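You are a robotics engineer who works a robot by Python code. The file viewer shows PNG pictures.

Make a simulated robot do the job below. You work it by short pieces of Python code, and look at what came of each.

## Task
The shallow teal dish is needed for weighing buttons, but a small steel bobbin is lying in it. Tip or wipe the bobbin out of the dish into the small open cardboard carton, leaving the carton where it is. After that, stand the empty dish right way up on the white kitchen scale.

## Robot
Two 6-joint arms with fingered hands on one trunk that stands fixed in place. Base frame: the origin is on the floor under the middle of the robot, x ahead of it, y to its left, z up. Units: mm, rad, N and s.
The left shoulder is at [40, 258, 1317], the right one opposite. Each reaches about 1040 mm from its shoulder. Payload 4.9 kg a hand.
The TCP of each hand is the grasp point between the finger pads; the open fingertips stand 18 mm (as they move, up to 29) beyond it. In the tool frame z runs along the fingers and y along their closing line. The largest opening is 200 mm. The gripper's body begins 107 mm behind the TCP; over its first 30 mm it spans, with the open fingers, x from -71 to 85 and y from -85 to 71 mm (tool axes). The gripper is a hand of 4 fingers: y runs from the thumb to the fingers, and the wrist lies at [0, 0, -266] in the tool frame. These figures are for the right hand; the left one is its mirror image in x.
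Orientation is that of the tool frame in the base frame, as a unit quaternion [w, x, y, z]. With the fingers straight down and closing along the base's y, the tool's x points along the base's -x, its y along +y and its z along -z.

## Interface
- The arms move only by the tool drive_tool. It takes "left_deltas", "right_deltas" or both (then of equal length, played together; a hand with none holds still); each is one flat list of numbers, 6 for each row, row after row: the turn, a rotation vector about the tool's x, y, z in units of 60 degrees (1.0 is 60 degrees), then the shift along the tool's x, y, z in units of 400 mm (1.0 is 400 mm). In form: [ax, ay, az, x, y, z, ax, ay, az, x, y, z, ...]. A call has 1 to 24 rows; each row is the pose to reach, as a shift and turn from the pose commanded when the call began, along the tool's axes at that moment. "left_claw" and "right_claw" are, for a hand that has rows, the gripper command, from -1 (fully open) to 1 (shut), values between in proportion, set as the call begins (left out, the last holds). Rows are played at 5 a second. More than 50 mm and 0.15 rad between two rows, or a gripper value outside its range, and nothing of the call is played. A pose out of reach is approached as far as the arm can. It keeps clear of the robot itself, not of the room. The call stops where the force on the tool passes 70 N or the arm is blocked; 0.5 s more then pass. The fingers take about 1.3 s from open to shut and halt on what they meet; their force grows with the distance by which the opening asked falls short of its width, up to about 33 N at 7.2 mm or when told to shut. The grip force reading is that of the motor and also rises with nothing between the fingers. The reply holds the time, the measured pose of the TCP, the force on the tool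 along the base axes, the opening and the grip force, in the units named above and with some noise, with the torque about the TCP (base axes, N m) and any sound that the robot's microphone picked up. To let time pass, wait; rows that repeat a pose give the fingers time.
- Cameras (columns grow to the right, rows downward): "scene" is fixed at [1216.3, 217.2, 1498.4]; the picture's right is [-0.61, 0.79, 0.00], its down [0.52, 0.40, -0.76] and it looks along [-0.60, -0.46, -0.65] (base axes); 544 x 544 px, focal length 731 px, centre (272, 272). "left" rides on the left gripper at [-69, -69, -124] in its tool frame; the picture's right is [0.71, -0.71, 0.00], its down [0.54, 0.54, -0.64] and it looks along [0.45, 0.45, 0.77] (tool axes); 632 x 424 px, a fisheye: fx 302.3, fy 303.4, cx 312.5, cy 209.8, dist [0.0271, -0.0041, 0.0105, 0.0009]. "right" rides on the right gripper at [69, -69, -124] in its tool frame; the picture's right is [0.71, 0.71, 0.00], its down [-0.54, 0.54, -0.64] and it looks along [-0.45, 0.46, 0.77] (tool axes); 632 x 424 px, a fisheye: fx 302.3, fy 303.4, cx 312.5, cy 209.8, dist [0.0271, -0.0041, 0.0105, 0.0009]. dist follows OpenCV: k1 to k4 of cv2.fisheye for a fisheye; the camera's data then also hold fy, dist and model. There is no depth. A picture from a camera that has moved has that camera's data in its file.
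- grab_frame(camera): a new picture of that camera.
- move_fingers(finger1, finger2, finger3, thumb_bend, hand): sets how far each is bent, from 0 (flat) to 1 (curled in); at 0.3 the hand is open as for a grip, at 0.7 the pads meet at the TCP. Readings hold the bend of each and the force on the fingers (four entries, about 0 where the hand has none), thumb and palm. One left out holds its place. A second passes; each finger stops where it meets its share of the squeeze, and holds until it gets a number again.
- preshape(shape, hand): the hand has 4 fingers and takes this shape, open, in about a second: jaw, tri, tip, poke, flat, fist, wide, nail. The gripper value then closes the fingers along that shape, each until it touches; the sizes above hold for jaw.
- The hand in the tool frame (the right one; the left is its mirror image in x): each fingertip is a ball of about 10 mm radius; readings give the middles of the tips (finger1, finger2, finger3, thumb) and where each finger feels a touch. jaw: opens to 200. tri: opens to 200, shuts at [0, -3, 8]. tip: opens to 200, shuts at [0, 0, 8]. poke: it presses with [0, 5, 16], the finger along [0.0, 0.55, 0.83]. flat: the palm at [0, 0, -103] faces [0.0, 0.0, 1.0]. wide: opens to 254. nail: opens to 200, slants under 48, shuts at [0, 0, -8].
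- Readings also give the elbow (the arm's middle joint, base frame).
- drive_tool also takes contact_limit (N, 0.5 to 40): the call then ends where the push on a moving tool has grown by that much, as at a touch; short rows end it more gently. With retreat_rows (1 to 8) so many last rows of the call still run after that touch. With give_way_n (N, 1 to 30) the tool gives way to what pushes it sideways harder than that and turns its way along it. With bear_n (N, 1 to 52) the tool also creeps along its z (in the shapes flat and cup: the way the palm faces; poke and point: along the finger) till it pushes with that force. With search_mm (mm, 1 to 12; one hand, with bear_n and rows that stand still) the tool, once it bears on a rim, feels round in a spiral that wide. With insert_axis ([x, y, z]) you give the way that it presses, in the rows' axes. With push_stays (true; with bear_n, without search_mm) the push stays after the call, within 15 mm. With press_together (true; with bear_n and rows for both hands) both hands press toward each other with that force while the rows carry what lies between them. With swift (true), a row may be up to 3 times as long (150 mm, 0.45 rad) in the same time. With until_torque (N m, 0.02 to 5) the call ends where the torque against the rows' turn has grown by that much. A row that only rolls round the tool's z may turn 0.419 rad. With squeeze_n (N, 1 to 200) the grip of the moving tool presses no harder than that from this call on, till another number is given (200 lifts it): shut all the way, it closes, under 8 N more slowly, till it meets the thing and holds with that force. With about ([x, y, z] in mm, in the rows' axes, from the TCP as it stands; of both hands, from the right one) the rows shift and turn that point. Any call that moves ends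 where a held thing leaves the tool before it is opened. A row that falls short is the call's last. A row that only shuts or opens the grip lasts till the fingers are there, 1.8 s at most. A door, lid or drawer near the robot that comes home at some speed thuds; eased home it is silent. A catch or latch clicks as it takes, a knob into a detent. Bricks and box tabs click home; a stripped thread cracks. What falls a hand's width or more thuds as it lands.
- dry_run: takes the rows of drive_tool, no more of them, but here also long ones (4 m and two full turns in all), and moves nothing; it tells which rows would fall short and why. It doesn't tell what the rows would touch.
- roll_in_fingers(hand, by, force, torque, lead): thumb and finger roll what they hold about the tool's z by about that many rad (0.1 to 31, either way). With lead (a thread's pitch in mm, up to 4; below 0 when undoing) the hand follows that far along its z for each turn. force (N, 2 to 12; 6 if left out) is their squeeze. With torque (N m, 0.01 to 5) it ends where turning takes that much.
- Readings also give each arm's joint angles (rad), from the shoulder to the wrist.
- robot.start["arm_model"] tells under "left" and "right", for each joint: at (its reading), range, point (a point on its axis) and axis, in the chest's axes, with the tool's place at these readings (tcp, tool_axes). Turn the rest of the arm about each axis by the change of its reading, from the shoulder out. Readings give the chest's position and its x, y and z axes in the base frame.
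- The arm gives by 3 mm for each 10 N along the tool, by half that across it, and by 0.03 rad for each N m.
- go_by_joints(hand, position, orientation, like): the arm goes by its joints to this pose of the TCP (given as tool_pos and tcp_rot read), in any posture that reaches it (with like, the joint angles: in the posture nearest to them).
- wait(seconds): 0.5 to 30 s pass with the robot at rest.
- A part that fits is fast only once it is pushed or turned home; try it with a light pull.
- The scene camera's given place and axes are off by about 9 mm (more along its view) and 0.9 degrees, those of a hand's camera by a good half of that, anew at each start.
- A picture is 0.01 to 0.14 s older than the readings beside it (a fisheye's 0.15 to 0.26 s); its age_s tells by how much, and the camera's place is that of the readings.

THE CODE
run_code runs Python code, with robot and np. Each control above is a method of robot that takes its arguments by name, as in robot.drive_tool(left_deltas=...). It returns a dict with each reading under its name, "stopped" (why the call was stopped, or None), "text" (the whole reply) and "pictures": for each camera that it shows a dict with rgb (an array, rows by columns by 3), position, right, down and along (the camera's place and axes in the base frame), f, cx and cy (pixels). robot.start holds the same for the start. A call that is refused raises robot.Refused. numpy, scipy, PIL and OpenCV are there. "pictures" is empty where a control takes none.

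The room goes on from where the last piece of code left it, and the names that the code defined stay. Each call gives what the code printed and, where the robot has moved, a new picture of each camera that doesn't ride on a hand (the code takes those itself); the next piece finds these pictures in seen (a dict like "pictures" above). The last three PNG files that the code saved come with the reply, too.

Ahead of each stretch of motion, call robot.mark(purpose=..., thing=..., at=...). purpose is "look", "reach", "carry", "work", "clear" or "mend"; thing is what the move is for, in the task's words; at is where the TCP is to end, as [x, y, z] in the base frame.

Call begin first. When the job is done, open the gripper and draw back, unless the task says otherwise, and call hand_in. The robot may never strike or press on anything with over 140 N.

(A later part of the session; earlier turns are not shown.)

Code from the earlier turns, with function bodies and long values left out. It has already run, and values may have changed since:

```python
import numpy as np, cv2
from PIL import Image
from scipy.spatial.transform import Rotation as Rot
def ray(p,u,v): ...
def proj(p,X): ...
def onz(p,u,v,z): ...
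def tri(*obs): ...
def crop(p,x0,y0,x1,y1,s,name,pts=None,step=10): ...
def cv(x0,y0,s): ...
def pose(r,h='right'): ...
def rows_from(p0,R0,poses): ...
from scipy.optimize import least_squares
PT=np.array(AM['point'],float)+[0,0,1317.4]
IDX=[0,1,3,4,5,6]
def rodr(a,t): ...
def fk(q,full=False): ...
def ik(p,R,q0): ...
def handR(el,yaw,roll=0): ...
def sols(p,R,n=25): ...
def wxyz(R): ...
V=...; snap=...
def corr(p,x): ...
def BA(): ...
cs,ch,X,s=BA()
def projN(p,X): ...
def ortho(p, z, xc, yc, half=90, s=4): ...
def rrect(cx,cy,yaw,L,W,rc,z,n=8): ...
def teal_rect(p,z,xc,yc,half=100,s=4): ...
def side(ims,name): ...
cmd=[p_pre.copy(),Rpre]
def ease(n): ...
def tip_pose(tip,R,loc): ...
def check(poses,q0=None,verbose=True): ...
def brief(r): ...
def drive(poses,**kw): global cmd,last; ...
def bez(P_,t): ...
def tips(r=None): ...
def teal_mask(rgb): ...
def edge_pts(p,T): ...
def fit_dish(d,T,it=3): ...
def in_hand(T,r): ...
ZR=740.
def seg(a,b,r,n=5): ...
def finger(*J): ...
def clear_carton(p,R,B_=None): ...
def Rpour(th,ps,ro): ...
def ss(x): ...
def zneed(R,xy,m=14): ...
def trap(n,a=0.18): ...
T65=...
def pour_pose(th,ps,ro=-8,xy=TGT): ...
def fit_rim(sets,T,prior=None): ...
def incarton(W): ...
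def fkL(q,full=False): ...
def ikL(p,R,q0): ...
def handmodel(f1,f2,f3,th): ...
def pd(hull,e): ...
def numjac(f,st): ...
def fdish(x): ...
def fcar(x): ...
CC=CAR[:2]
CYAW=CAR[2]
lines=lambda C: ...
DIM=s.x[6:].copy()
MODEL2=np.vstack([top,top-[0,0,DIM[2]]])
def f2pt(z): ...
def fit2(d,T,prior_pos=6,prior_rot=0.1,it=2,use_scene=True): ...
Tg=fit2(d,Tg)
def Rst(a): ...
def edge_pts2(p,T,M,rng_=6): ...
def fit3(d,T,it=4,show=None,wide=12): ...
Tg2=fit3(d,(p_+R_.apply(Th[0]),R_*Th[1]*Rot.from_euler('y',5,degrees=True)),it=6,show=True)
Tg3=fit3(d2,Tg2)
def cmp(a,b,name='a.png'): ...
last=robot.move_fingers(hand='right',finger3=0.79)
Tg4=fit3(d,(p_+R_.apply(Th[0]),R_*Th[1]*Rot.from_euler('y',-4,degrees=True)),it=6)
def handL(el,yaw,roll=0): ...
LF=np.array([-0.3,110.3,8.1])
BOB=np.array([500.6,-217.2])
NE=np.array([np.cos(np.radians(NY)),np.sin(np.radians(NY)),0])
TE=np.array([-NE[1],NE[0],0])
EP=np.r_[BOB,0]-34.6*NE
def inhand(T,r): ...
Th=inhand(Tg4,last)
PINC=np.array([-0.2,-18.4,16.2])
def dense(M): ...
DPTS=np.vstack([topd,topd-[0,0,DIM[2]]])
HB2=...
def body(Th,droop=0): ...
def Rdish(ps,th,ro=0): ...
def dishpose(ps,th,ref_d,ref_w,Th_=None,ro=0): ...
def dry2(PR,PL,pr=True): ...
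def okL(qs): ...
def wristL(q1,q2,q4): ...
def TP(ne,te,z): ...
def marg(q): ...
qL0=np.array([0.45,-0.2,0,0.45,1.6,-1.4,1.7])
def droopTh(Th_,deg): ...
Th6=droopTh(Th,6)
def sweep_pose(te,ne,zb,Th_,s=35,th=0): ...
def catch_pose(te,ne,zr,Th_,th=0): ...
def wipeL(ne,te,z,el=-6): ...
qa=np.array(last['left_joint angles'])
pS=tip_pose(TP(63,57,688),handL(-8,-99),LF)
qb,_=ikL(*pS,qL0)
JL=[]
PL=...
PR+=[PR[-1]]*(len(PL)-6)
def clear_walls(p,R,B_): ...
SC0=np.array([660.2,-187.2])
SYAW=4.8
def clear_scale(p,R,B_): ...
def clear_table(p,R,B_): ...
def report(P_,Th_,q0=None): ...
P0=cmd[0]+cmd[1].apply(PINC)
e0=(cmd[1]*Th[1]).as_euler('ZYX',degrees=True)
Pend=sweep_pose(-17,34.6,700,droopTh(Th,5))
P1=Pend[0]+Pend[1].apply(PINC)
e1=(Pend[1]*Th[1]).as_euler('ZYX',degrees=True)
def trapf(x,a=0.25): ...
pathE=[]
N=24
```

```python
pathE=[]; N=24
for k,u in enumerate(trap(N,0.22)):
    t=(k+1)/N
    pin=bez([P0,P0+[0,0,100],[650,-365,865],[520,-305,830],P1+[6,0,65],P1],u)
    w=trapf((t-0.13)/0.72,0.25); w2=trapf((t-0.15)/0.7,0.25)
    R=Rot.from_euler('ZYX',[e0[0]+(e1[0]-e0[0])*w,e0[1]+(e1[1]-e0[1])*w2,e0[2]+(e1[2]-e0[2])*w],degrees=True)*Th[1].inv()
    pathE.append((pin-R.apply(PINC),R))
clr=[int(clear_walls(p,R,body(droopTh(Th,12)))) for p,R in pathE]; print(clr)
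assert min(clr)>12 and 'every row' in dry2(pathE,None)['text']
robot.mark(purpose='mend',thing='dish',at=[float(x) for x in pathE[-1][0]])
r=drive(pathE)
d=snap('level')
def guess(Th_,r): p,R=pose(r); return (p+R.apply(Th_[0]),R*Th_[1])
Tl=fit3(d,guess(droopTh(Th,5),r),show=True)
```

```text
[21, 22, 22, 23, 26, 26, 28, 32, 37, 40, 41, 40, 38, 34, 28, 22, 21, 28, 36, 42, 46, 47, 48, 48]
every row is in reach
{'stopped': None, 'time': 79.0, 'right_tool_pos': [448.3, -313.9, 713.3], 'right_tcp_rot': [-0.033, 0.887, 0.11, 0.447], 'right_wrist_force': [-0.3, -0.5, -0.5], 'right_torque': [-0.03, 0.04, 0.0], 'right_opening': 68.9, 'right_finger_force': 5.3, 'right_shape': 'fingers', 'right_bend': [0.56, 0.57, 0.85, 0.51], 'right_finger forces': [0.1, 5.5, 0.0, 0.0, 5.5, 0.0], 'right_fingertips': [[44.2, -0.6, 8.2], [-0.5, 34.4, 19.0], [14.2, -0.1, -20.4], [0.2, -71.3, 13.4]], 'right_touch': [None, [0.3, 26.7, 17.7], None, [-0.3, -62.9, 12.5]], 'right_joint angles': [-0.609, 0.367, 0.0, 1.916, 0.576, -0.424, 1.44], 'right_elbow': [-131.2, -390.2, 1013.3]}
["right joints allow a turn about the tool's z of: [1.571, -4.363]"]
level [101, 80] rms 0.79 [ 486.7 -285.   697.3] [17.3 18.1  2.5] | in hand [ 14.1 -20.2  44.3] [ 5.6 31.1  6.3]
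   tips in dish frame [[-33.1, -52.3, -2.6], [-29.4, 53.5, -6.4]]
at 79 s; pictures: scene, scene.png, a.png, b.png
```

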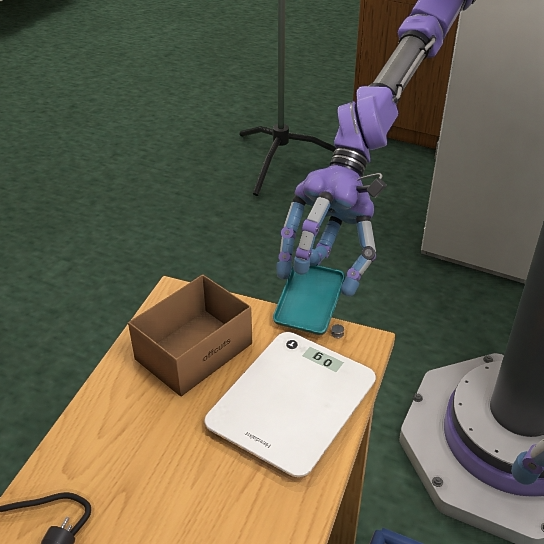

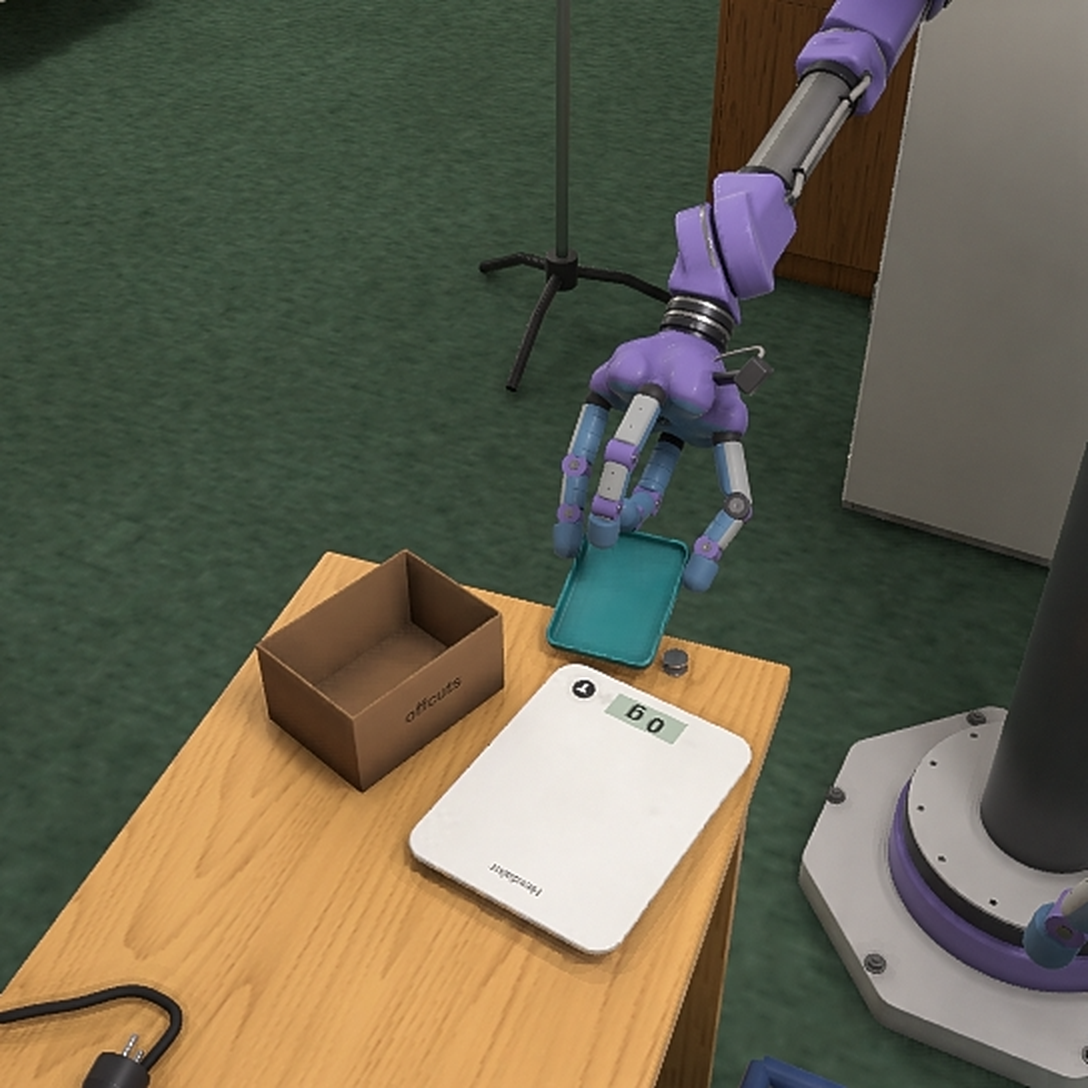

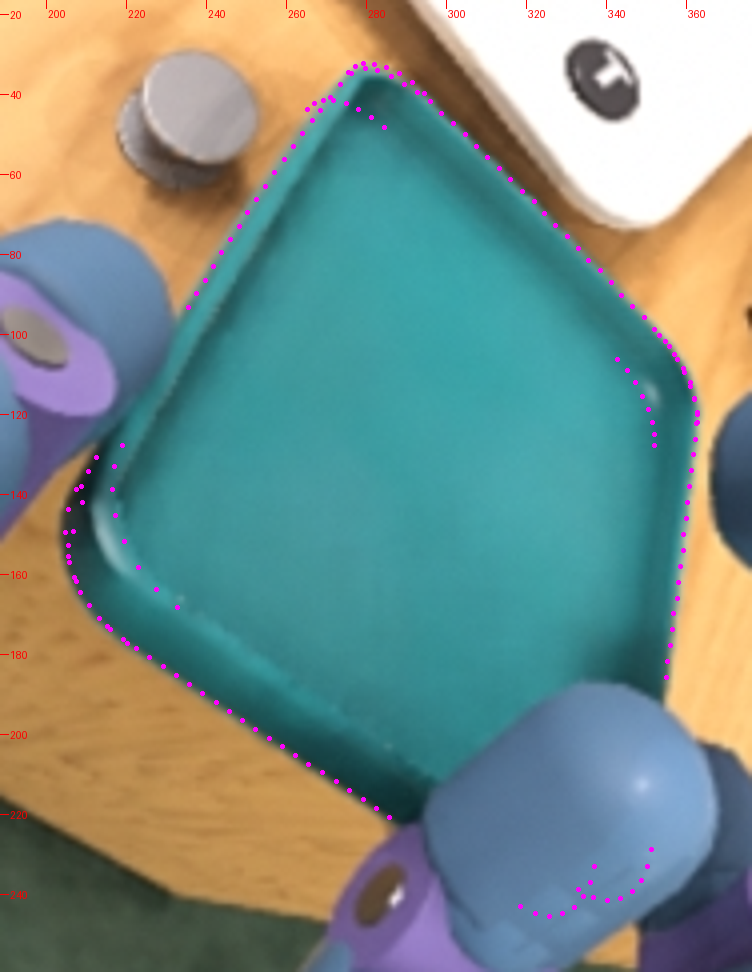

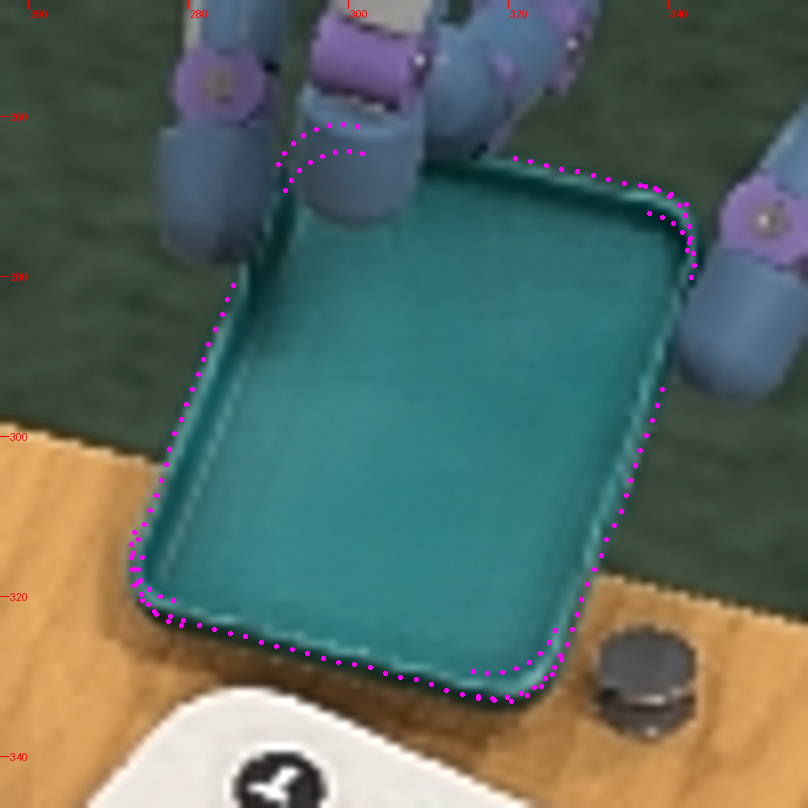

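```python
Tl=fit3(d,Tl,it=5)
Tl=fit3(d,Tl,it=5,show=True)
p_,R_=pose(last)
ft=np.array(last['right_fingertips'])
print('all tips in dish',Tl[1].inv().apply(p_+R_.apply(ft)-Tl[0]).round(1))
Wd=Tl[0]+Tl[1].apply(DPTS); print('lowest',Wd[:,2].min())
print('HB2 f3 in dish',Tl[1].inv().apply(p_+R_.apply(HB2[15:30,:3])-Tl[0]).round(0).tolist())
im=d['right']['rgb']; Image.fromarray(im).resize((im.shape[1]*2,im.shape[0]*2),Image.LANCZOS).save('right.png')
```

```text
level [101, 80] rms 0.8 [ 486.7 -285.   697.3] [17.3 18.1  2.5] | in hand [ 14.1 -20.2  44.3] [ 5.6 31.1  6.3]
   tips in dish frame [[-33.1, -52.3, -2.6], [-29.4, 53.5, -6.4]]
level [101, 80] rms 0.79 [ 486.7 -285.   697.3] [17.3 18.1  2.5] | in hand [ 14.1 -20.2  44.3] [ 5.6 31.1  6.3]
   tips in dish frame [[-33.1, -52.3, -2.6], [-29.4, 53.5, -6.4]]
all tips in dish [[-26.  -15.1  41.1]
 [-33.1 -52.3  -2.6]
 [-62.7 -13.7  21.8]
 [-29.4  53.5  -6.4]]
lowest 668.2725080561787
HB2 f3 in dish [[-166.0, -7.0, -17.0], [-151.0, -9.0, -20.0], [-136.0, -10.0, -22.0], [-122.0, -12.0, -24.0], [-107.0, -13.0, -26.0], [-107.0, -13.0, -26.0], [-99.0, -13.0, -19.0], [-90.0, -14.0, -13.0], [-82.0, -14.0, -6.0], [-74.0, -14.0, 0.0], [-74.0, -14.0, 0.0], [-71.0, -14.0, 5.0], [-68.0, -14.0, 11.0], [-65.0, -14.0, 16.0], [-62.0, -14.0, 21.0]]
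at 79 s; pictures: a.png, b.png, right.png
```

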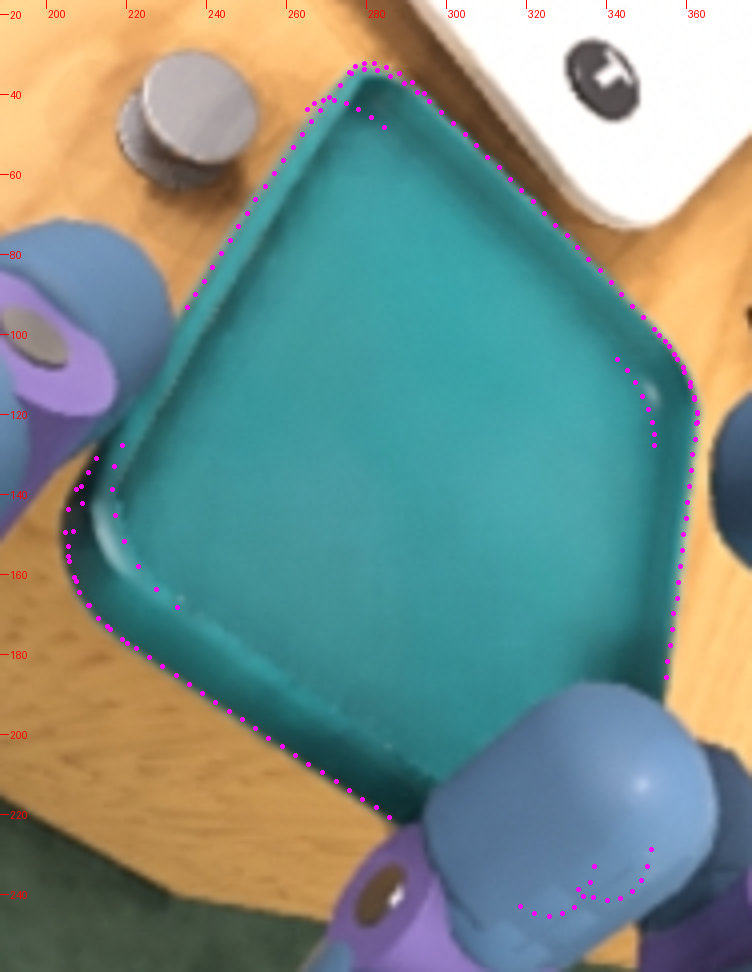

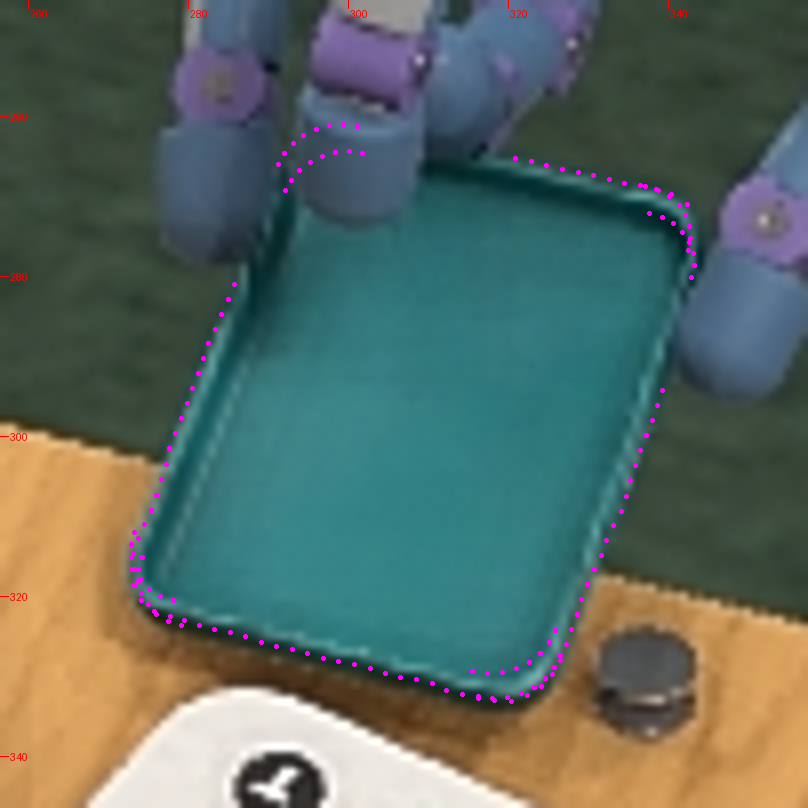

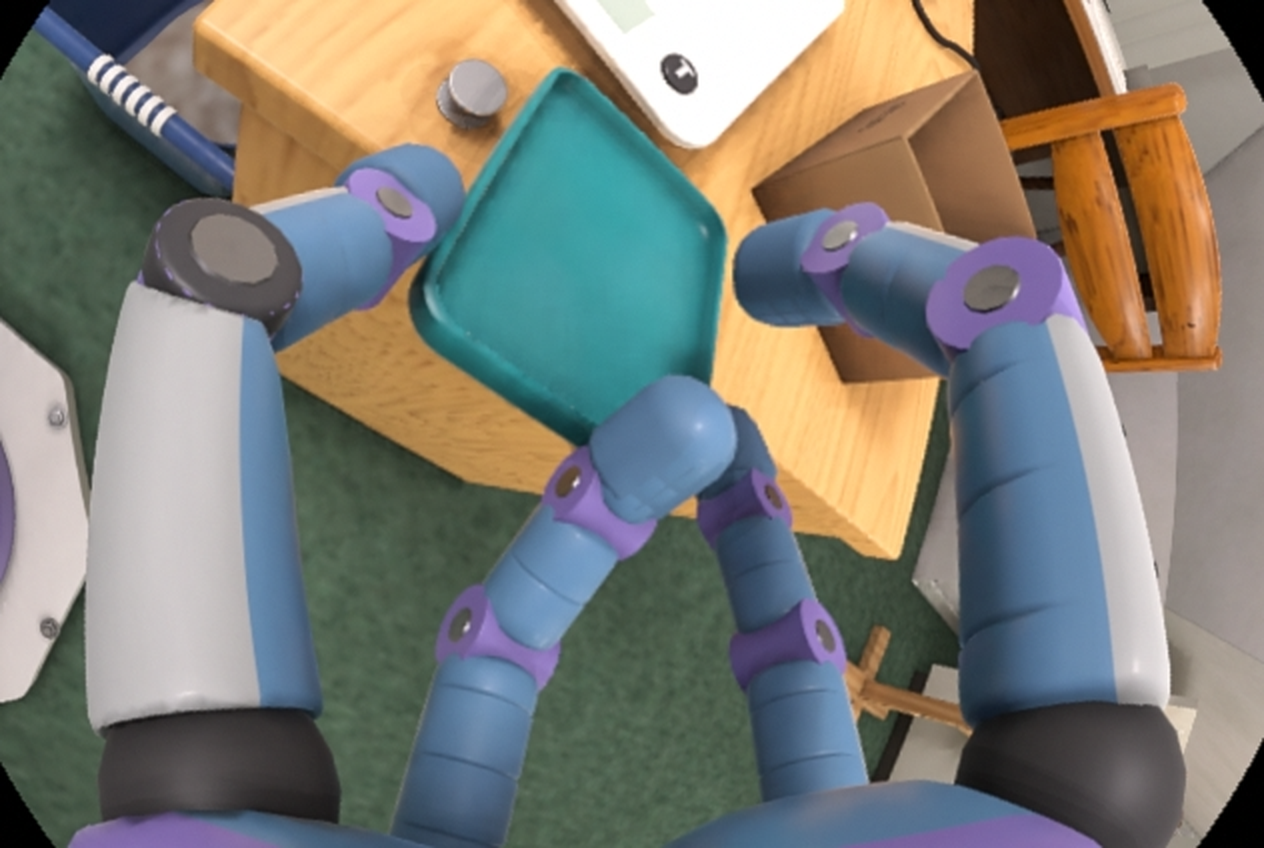

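```python
for v in V[-5:]:
    print(v['tag'],v['r']['time'],v['r']['right_touch'],v['r']['right_finger forces'],v['r']['right_fingertips'][1],v['r']['right_fingertips'][3])
print(MODEL2.shape,np.unique(MODEL2[:,2].round(1)),DIM)
crop(d['right'],190,20,380,250,5,'a.png',step=20)
crop(V[-2]['right'],190,0,410,240,5,'b.png',step=20,pts=projN(corr(V[-2]['right'],ch),guess(Th,V[-2]['r'])[1].apply(MODEL2)+guess(Th,V[-2]['r'])[0]))
```

```text
lift2 69.6 [None, [0.5, 27.1, 17.7], None, [-0.6, -62.7, 13.3]] [0.0, 5.6, 0.1, 0.1, 5.7, 0.1] [-0.5, 34.4, 19.0] [0.2, -71.3, 13.4]
hold2 71.6 [None, [0.7, 27.2, 17.8], None, [-0.9, -63.1, 12.7]] [0.0, 5.6, 0.0, 0.0, 5.6, 0.1] [-0.5, 34.4, 19.0] [0.2, -71.3, 13.4]
backstop 73.8 [None, [-0.2, 26.6, 17.7], None, [0.0, -63.0, 13.0]] [0.0, 5.6, 0.1, 0.0, 5.5, 0.0] [-0.5, 34.4, 19.0] [0.2, -71.3, 13.4]
s 73.8 [None, [-0.2, 26.6, 17.7], None, [0.0, -63.0, 13.0]] [0.0, 5.6, 0.1, 0.0, 5.5, 0.0] [-0.5, 34.4, 19.0] [0.2, -71.3, 13.4]
level 79.0 [None, [0.3, 26.7, 17.7], None, [-0.3, -62.9, 12.5]] [0.1, 5.5, 0.0, 0.0, 5.5, 0.0] [-0.5, 34.4, 19.0] [0.2, -71.3, 13.4]
(64, 3) [-10.2   0. ] [116.68905458  88.44542787  10.16036574  12.92086178   1.98526073]
at 79 s; pictures: a.png, b.png
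```

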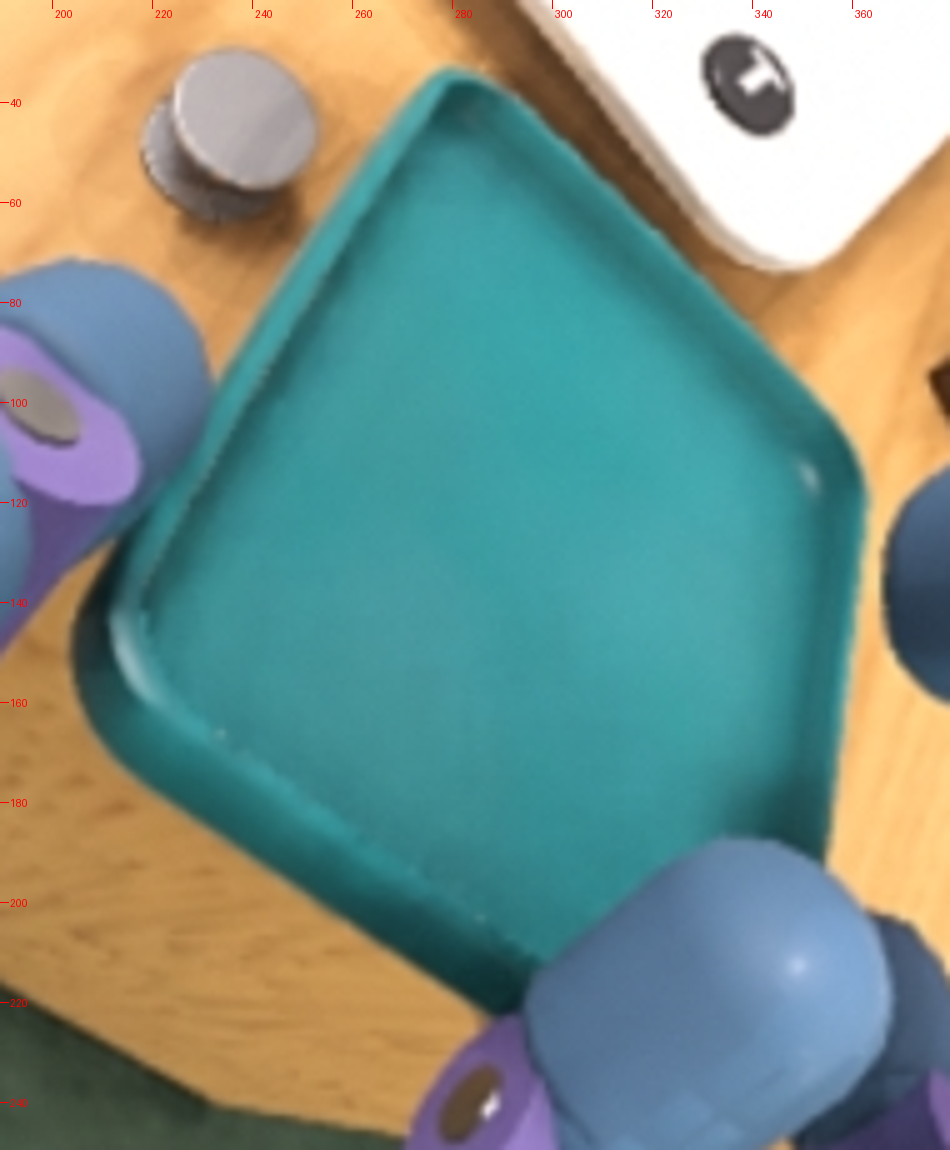

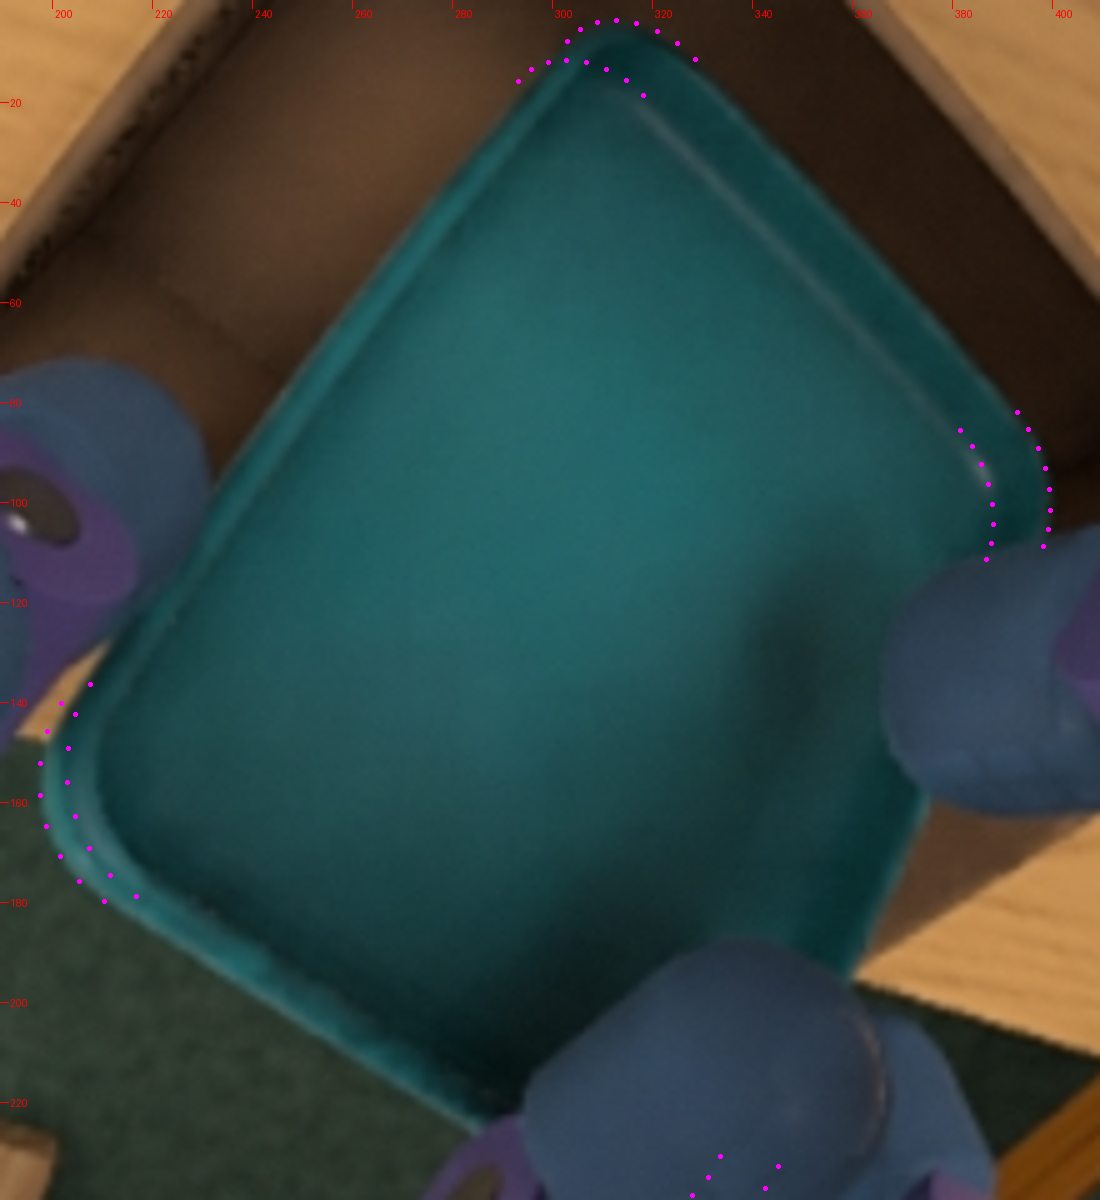

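```python
def ring(Lx,Ly,rc,ins,z,n=8):
    out=[]
    for sx,sy,a0 in [(1,1,0),(-1,1,90),(-1,-1,180),(1,-1,270)]:
        for a in np.radians(a0+np.linspace(0,90,n)):
            out.append([sx*(Lx/2-rc)+(rc-ins)*np.cos(a),sy*(Ly/2-rc)+(rc-ins)*np.sin(a),z])
    return np.array(out)
def model3(Lx,Ly,H,rc,rf,rt=1.0):
    R_=[ring(Lx,Ly,rc,rt*(1-np.cos(a)),-rt*(1-np.sin(a))) for a in np.radians([90,45,0])]
    R_+=[ring(Lx,Ly,rc,rf*(1-np.cos(a)),-H+rf*(1-np.sin(a))) for a in np.radians([0,30,60,90])]
    return np.vstack(R_)
print([(i,v['tag']) for i,v in enumerate(V)])
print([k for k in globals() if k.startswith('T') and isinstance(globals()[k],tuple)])
print(ch,cs)
```

```text
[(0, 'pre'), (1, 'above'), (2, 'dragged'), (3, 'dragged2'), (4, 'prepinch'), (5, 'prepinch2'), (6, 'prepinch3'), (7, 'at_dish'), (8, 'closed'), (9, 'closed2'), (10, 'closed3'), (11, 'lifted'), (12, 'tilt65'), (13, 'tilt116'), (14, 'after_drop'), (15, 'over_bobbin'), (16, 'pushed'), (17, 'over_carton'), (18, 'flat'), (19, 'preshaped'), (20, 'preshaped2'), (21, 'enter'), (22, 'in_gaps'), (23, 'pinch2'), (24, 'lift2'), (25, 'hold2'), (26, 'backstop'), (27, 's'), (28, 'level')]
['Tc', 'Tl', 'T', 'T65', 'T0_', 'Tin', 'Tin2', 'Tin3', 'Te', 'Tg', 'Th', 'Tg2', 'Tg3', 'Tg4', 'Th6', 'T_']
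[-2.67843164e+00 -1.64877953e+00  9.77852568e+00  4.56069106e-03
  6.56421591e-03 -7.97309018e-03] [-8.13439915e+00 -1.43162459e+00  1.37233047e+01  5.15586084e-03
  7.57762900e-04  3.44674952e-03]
at 79 s; pictures: none, as the robot has not moved
```

```python
views=[]
Tinit={}
import io,contextlib
def quiet(f,*a,**k):
    with contextlib.redirect_stdout(io.StringIO()): return f(*a,**k)
Tinit[28]=Tl; Tinit[26]=Tg4; Tinit[23]=Tg; Tinit[17]=Tg; Tinit[12]=T65
flatT=quiet(fit3,V[7],Tl0) if 'Tl0' in globals() else None
for i in [28,26,23,12]:
    T_=quiet(fit3,V[i],Tinit[i]); cams=[corr(V[i]['right'],ch),corr(V[i]['scene'],cs)]
    E_=[edge_pts2(p,T_,MODEL2,6 if p.get('model') else 4) for p in cams]; views.append([i,T_,cams,E_]); print(i,[len(e) for e in E_],T_[0].round(1),T_[1].as_euler('ZYX',degrees=True).round(1))
def resj(x):
    M=model3(*x[:5]); res=[(x[:5]-np.array([117,88.7,10.5,13,3]))/np.array([3,3,2,4,2])]
    for k,(i,T_,cams,E_) in enumerate(views):
        y=x[5+6*k:11+6*k]; W=(T_[1]*Rot.from_rotvec(y[3:])).apply(M)+T_[0]+y[:3]
        for p,e,w in zip(cams,E_,(1,1.0)):
            if len(e): res.append(w*np.array(pd(projN(p,W),e)))
    return np.concatenate(res)
x0=np.r_[117,88.7,10.5,13,3,np.zeros(6*len(views))]; st=np.r_[[.1]*5,[.1,.1,.1,.002,.002,.002]*len(views)]
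s_=least_squares(resj,x0,jac=numjac(resj,st),loss='soft_l1',x_scale=st,max_nfev=40)
print(s_.x[:5].round(2),np.sqrt(np.mean(s_.fun**2)))
M3=model3(*s_.x[:5]); TJ={}
for k,(i,T_,cams,E_) in enumerate(views):
    y=s_.x[5+6*k:11+6*k]; T2=(T_[0]+y[:3],T_[1]*Rot.from_rotvec(y[3:])); TJ[i]=T2; p,R=pose(V[i]['r'])
    rs=[np.array(pd(projN(c,T2[1].apply(M3)+T2[0]),e)) for c,e in zip(cams,E_)]
    print(i,T2[0].round(1),T2[1].as_euler('ZYX',degrees=True).round(1),'tips',T2[1].inv().apply(p+R.apply(np.array(V[i]['r']['right_fingertips'])[[1,3]])-T2[0]).round(1).tolist(),[np.sqrt(np.mean(r_**2)).round(2) for r_ in rs])
```

```text
28 [101, 80] [ 486.7 -285.   697.3] [17.2 18.1  2.5]
26 [109, 55] [ 671.  -374.7  755.8] [82.7 53.8 -1.5]
23 [104, 30] [ 672.  -370.4  711.2] [84.2 37.2  2.1]
12 [81, 63] [ 696.3 -398.6  815.3] [ 83.6  63.7 -20.2]
[117.96  87.57  12.88  13.2    4.36] 0.6296637207183323
28 [ 486.7 -284.5  697.8] [16.8 18.4  1.6] tips [[-32.6, -53.0, -4.0], [-29.8, 52.8, -6.3]] [np.float64(0.49), np.float64(0.67)]
26 [ 670.6 -374.3  755.7] [82.2 54.2 -2.5] tips [[-31.3, -52.0, -9.3], [-28.4, 53.8, -9.6]] [np.float64(0.76), np.float64(0.58)]
23 [ 671.4 -369.5  711.4] [83.9 38.4  0.6] tips [[-33.4, -50.9, -9.5], [-31.1, 53.6, -12.0]] [np.float64(0.74), np.float64(0.5)]
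12 [ 696.  -398.6  814.7] [ 83.3  64.5 -20.8] tips [[-6.2, -50.4, 0.4], [-6.1, 53.5, 4.1]] [np.float64(0.56), np.float64(0.5)]
at 79 s; pictures: none, as the robot has not moved
```

```python
def edges_for(i,T_,M):
    cams=[corr(V[i]['right'],ch),corr(V[i]['scene'],cs)]
    return cams,[edge_pts2(p,T_,M,6 if p.get('model') else 4) for p in cams]
TJ[24]=quiet(fit3,V[24],Tg2); TJ[25]=quiet(fit3,V[25],Tg3)
IDS=[23,24,25,26,28]; ED={i:edges_for(i,TJ[i],M3) for i in IDS}
CA=np.array([0.3,26.9,17.7]); CB=np.array([-0.4,-62.9,12.9]); AX=(CB-CA)/np.linalg.norm(CB-CA)
Tb=inhand(TJ[26],V[26]['r'])
def mk(x,k,slide):
    a=Tb[0]+x[5:8]; b=Tb[1]*Rot.from_rotvec(x[8:11]); D=Rot.from_rotvec(AX*x[11+k])
    a=CA+D.apply(a-CA); b=D*b
    if slide and IDS[k]==28:
        y=x[22:26]; a=a+b.apply([y[0],0,y[1]]); b=b*Rot.from_rotvec([y[2],0,y[3]])
    return a,b
def run(slide,ws):
    def f(x):
        M=model3(*x[:5]); res=[(x[:5]-np.array([117,88.7,10.5,13,3]))/np.array([2,2,1,4,2]),[x[14]*100],x[16:22]/np.array([1,1,2,.004,.004,.004]),x[22:26]/np.array([20,20,.3,.3])]
        for k,i in enumerate(IDS):
            a,b=mk(x,k,slide); p,R=pose(V[i]['r']); W=(R*b).apply(M)+p+R.apply(a)
            cams,E_=ED[i]
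            res.append(np.array(pd(projN(corr(cams[0],x[16:22]),W),E_[0])))
            if ws: res.append(ws*np.array(pd(projN(cams[1],W),E_[1])))
        return np.concatenate(res)
    x0=np.r_[117.5,88,11,13,4,np.zeros(6),np.radians([-12,-2,-1,0,23]),np.zeros(10)]
    st=np.r_[[.1]*5,[.1,.1,.1,.002,.002,.002],[.002]*5,[.1,.1,.1,.001,.001,.001],[.1,.1,.002,.002]]
    s=least_squares(f,x0,jac=numjac(f,st),loss='soft_l1',x_scale=st,max_nfev=30); x=s.x
    print('slide',slide,'ws',ws,'cost',round(s.cost,1),'shape',x[:5].round(1),'ang',np.degrees(x[11:16]).round(1),'cam',x[16:22].round(3),'slide',x[22:26].round(3))
    M=model3(*x[:5])
    for k,i in enumerate(IDS):
        a,b=mk(x,k,slide); p,R=pose(V[i]['r']); W=(R*b).apply(M)+p+R.apply(a); cams,E_=ED[i]
        if i in (23,26,28): print('   ',i,'tips',b.inv().apply(np.array(V[i]['r']['right_fingertips'])[[1,3]]-a).round(1).tolist(),'rms',np.sqrt(np.mean(np.square(pd(projN(corr(cams[0],x[16:22]),W),E_[0])))).round(2),np.sqrt(np.mean(np.square(pd(projN(cams[1],W),E_[1])))).round(2),(R*b).as_euler('ZYX',degrees=True).round(1),'low',W[:,2].min().round(1))
    return x
for ws in (0,1):
    for sl in (False,True): xx=run(sl,ws)
```

```text
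slide False ws 0 cost 166.7 shape [117.4  88.1  13.1  14.7   0. ] ang [-8.2 -2.6 -1.5 -0.7 23.5] cam [ 0.453 -1.836 -0.835  0.01   0.037 -0.023] slide [-0. -0. -0.  0.]
    23 tips [[-39.9, -47.8, -10.9], [-35.3, 56.6, -8.4]] rms 0.89 2.68 [85.5 35.  -1.4] low 664.5
    26 tips [[-39.5, -48.8, -11.4], [-33.7, 56.9, -9.4]] rms 1.13 2.64 [84.9 52.6 -1.7] low 696.6
    28 tips [[-39.0, -48.8, -11.3], [-33.8, 56.9, -8.9]] rms 1.03 2.63 [18.1 18.1 -0.5] low 670.2
slide True ws 0 cost 116.0 shape [118.   88.   14.5  14.9   0. ] ang [-7.8 -2.1 -0.9 -0.1 22.7] cam [-0.321 -0.366 -0.245 -0.001  0.007 -0.   ] slide [ 4.635e+00 -4.895e+00  1.300e-02  4.000e-03]
    23 tips [[-34.2, -49.4, -7.5], [-32.5, 55.1, -6.9]] rms 0.83 2.58 [83.5 36.1 -1.4] low 662.2
    26 tips [[-33.8, -50.4, -8.0], [-31.0, 55.4, -7.9]] rms 0.94 2.49 [82.2 53.9 -2.8] low 696.0
    28 tips [[-38.2, -50.3, -2.3], [-35.5, 55.5, -3.3]] rms 0.62 3.41 [16.7 17.9  0.8] low 661.8
slide False ws 1 cost 242.9 shape [116.4  87.4  11.8  14.6   0. ] ang [-7.9 -2.1 -1.  -0.1 24.7] cam [-5.236 -1.564 -0.078 -0.     0.034 -0.033] slide [0. 0. 0. 0.]
    23 tips [[-34.7, -51.6, -8.3], [-30.1, 52.8, -5.0]] rms 0.97 0.63 [85.5 35.3 -1.8] low 665.7
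    26 tips [[-34.3, -52.6, -8.9], [-28.5, 53.0, -5.9]] rms 1.06 0.71 [84.9 53.3 -2.1] low 699.3
    28 tips [[-33.8, -52.7, -8.7], [-28.6, 53.0, -5.4]] rms 1.61 0.6 [18.1 19.3 -0.9] low 668.2
slide True ws 1 cost 184.8 shape [115.9  86.8  12.5  14.5   0. ] ang [-8.5 -2.5 -1.3 -0.4 22.8] cam [-1.893 -0.77  -1.22  -0.002  0.014 -0.018] slide [ 1.387e+00 -3.804e+00  3.000e-02 -1.000e-03]
    23 tips [[-32.9, -51.6, -10.1], [-29.7, 52.9, -7.8]] rms 0.98 0.5 [84.5 35.6 -1.8] low 667.6
    26 tips [[-32.4, -52.6, -10.6], [-28.2, 53.1, -8.8]] rms 1.11 0.63 [83.6 53.9 -2.6] low 700.8
    28 tips [[-33.3, -52.8, -5.1], [-29.6, 53.0, -6.1]] rms 0.73 0.69 [17.2 18.3  1. ] low 667.6
at 79 s; pictures: none, as the robot has not moved
```

```python
d=V[28]; cH,cS=corr(d['right'],ch),corr(d['scene'],cs)
th_=np.linspace(0,2*np.pi,24,endpoint=False)
circ=lambda c,z,r=10.25: np.c_[c[0]+r*np.cos(th_),c[1]+r*np.sin(th_),np.full(24,z)]
edge=np.array([TP(ne,te,z) for ne,z in [(0,660.3),(-2,657)] for te in np.arange(-100,86,6)]+[TP(ne,85.5,660.3) for ne in np.arange(0,100,6)])
W=np.vstack([circ(BOB,671.5),circ(BOB,660.5),edge])
crop(d['right'],80,0,300,130,6,'a.png',pts=projN(cH,W),step=20)
crop(d['scene'],265,290,405,360,9,'b.png',pts=projN(cS,W),step=20)
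```

```text
at 79 s; pictures: a.png, b.png
```

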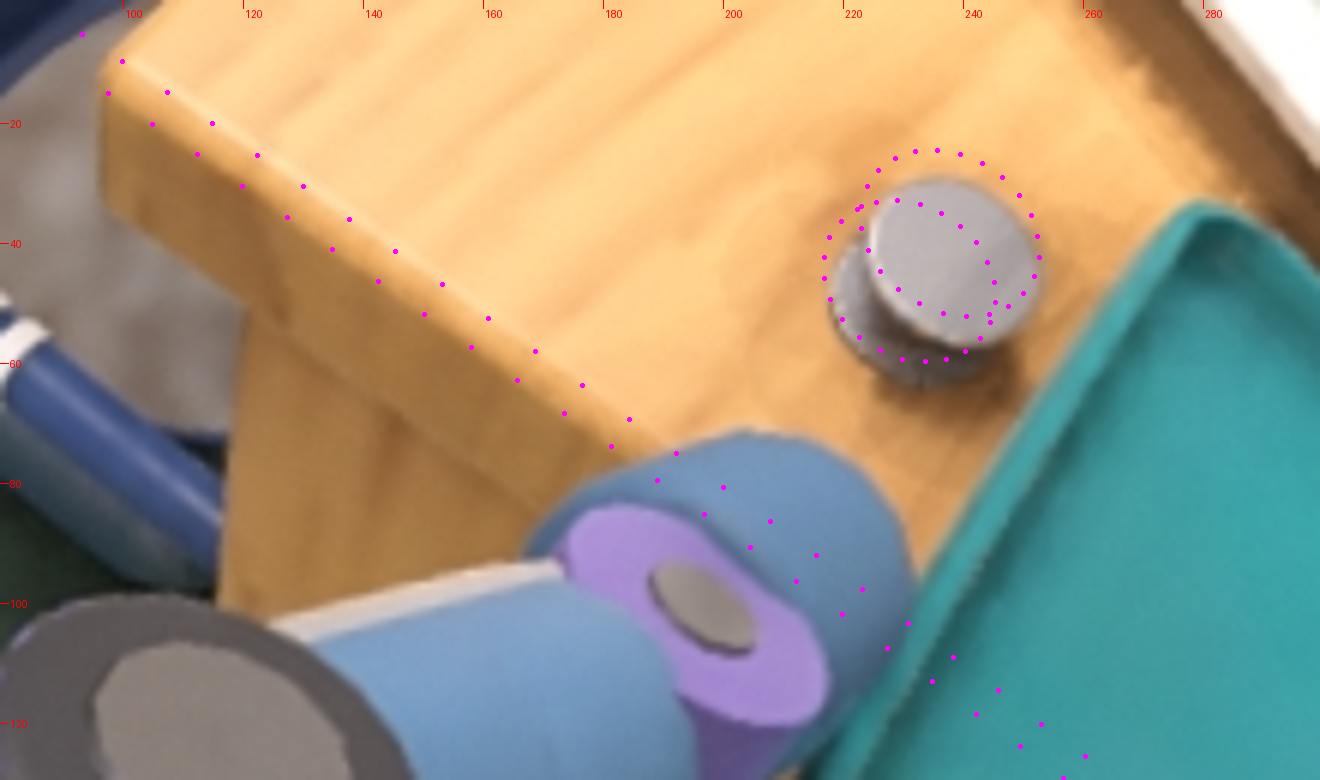

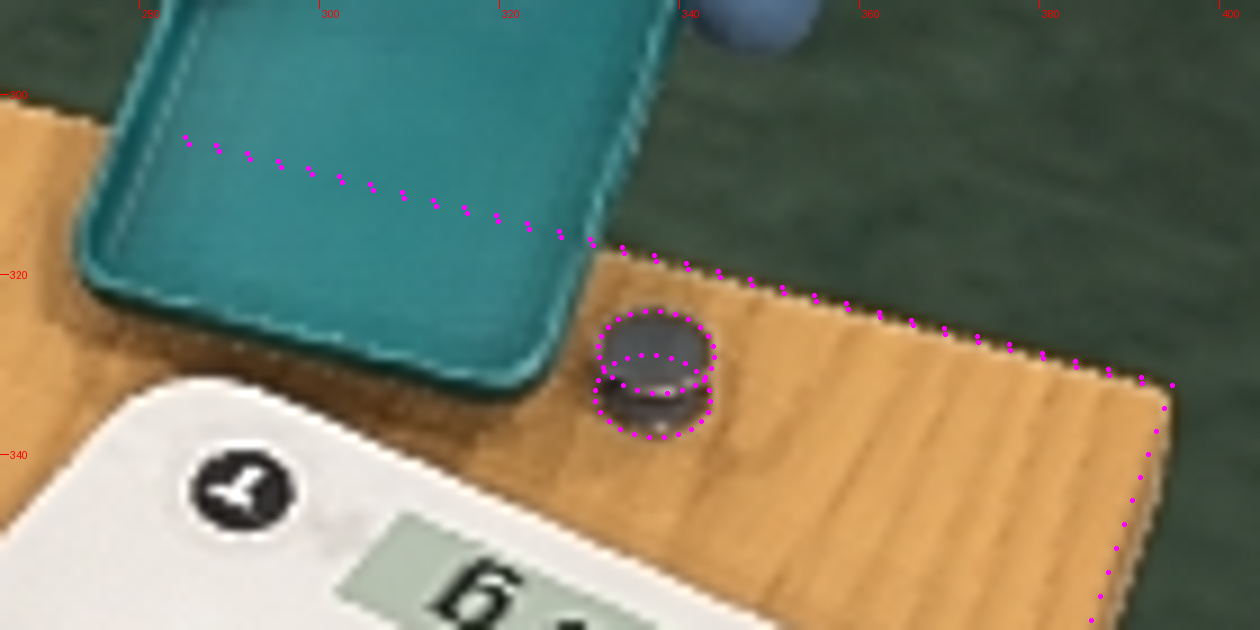

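```python
def camtool(pic,r):
    p,R=pose(r); M=np.column_stack([pic['right'],pic['down'],pic['along']])
    return R.inv().apply(np.array(pic['position'])-p),R.inv()*Rot.from_matrix(M)
cts=[camtool(v['right'],v['r']) for v in V]
cp=np.median([c[0] for c in cts],0); cR=Rot.concatenate([c[1] for c in cts]).mean()
print(cp,cR.as_matrix().round(3))
for i,c in enumerate(cts): print(i,V[i]['tag'],(c[0]-cp).round(1),np.degrees((cR.inv()*c[1]).as_rotvec()).round(2),V[i]['right'].get('age_s'))
for k in range(4):
    g=robot.grab_frame(camera='right'); pic=g['pictures']['right']; print(np.round(pic['position'],1),np.round(pic['along'],4),pic.get('age_s'),[k for k in g.keys()][:8])
print(cmd[0],wxyz(cmd[1]), fk(np.array(last['right_joint angles']))[0])
```

```text
[  69.49710894  -69.21570598 -124.25196288] [[ 0.707 -0.542 -0.454]
 [ 0.707  0.541  0.455]
 [-0.001 -0.643  0.766]]
0 pre [-0.5 -0.1  0.3] [ 0.07 -0.03 -0.12] 0.194
1 above [-0.3 -0.2  0.6] [-0.11  0.04  0.01] 0.212
2 dragged [ 0.7 -0.9 -0.7] [ 0.07 -0.1  -0.03] 0.193
3 dragged2 [-1.3 -0.2  0.7] [ 0.05 -0.05 -0.05] 0.193
4 prepinch [ 0.8 -0.  -0.9] [-0.18  0.04  0.05] 0.204
5 prepinch2 [ 0.7  0.  -1. ] [-0.18  0.04  0.05] 0.216
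6 prepinch3 [ 0.8 -0.  -0.9] [-0.18  0.04  0.05] 0.22
7 at_dish [-0.5 -1.   0. ] [ 0.09 -0.12 -0.05] 0.222
8 closed [-1.4 -2.3  0.9] [-0.01 -0.03 -0.02] 0.202
9 closed2 [-1.4 -2.5  0.9] [-0.01  0.   -0.04] 0.204
10 closed3 [ 0.3 -0.9  2. ] [-0.03  0.06  0.02] 0.196
11 lifted [ 0.   0.  -0.2] [0.09 0.   0.04] 0.202
12 tilt65 [ 0.4  1.2 -0.3] [ 0.05  0.   -0.03] 0.221
13 tilt116 [0.5 0.1 0.1] [ 0.14  0.02 -0.05] 0.209
14 after_drop [ 1.1  0.9 -0.1] [-0.02 -0.07 -0.02] 0.194
15 over_bobbin [ 0.9 -0.1  0.6] [ 0.09 -0.03 -0.02] 0.222
16 pushed [0.7 0.4 0.3] [ 0.02  0.04 -0.01] 0.206
17 over_carton [-0.7  0.7 -0.1] [ 0.08 -0.03 -0.  ] 0.212
18 flat [-0.8  0.5  0. ] [ 0.05  0.03 -0.04] 0.216
19 preshaped [-0.8  0.5 -0. ] [ 0.04  0.03 -0.04] 0.2
20 preshaped2 [-0.8  0.5 -0. ] [ 0.04  0.03 -0.04] 0.205
21 enter [ 1.1 -2.   1.3] [-0.03 -0.07 -0.08] 0.194
22 in_gaps [-0.6 -0.7  0.7] [-0.05  0.07 -0.02] 0.203
23 pinch2 [1.4 2.1 0.9] [-0.15 -0.12 -0.06] 0.21
24 lift2 [ 0.3  0.6 -0.3] [0.03 0.08 0.11] 0.2
25 hold2 [ 0.4  0.6 -0.3] [0.03 0.06 0.12] 0.208
26 backstop [-0.1  0.7 -1.2] [0.06 0.1  0.13] 0.2
27 s [-0.1  0.7 -1.2] [0.06 0.1  0.13] 0.2
28 level [-0.8 -1.3  0.8] [-0.1  -0.15  0.  ] 0.221
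[ 375.  -253.2  839.3] [ 0.4399 -0.398  -0.8051] 0.221 ['stopped', 'text', 'taken', 'pictures']
[ 375.  -253.2  839.3] [ 0.4399 -0.398  -0.8051] 0.221 ['stopped', 'text', 'taken', 'pictures']
[ 375.  -253.2  839.3] [ 0.4399 -0.398  -0.8051] 0.221 ['stopped', 'text', 'taken', 'pictures']
[ 375.  -253.2  839.3] [ 0.4399 -0.398  -0.8051] 0.221 ['stopped', 'text', 'taken', 'pictures']
Traceback (most recent call last):
  File "code78", line 11, in <module>
    print(cmd[0],wxyz(cmd[1]), fk(np.array(last['right_joint angles']))[0])
                               ~~^^^^^^^^^^^^^^^^^^^^^^^^^^^^^^^^^^^^^^
  File "code5", line 14, in fk
    Ri=rodr(AX[i],q[i]-q_at[i]); t=t+R@(PT[i]-Ri@PT[i]); R=R@Ri
  File "code5", line 9, in rodr
    K=np.array([[0,-a[2],a[1]],[a[2],0,-a[0]],[-a[1],a[0],0]]); return np.eye(3)+np.sin(t)*K+(1-np.cos(t))*K@K
                    ~^^^
IndexError: invalid index to scalar variable.
at 79 s; pictures: none, as the robot has not moved
```

```python
AXP=AX.copy()
AX=np.array(robot.start['arm_model']['right']['axis'],float)
print(PT, np.array(robot.start['arm_model']['right']['point']))
print(cmd[0],fk(np.array(last['right_joint angles']))[0],pose(last)[0])
for v in V[20:]: print(v['tag'],(fk(np.array(v['r']['right_joint angles']))[0]-pose(v['r'])[0]).round(1))
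```

```text
[[  40.  -181.7 1317.4]
 [  40.  -258.1 1317.4]
 [  55.4 -361.2 1358.3]
 [ 122.  -601.6 1442.3]
 [ 245.6 -605.6 1397.6]
 [ 484.6 -551.5 1283.1]
 [ 484.6 -551.5 1228.1]] [[  40.  -181.7    0. ]
 [  40.  -258.1    0. ]
 [  55.4 -361.2   40.9]
 [ 122.  -601.6  124.9]
 [ 245.6 -605.6   80.2]
 [ 484.6 -551.5  -34.3]
 [ 484.6 -551.5  -89.3]]
[ 448.17546124 -314.02440098  711.92921319] [ 447.59915191 -313.14847926  712.32276267] [ 448.3 -313.9  713.3]
preshaped2 [ 0.7 -0.3  0.6]
enter [-0.7  0.9  1.3]
in_gaps [-0.4  0.3  0.5]
pinch2 [1.5 1.1 0.7]
lift2 [0.2 0.7 0.8]
hold2 [0.1 0.7 0.7]
backstop [-0.4 -0.7  0.8]
s [-0.4 -0.7  0.8]
level [-0.7  0.8 -1. ]
at 79 s; pictures: none, as the robot has not moved
```

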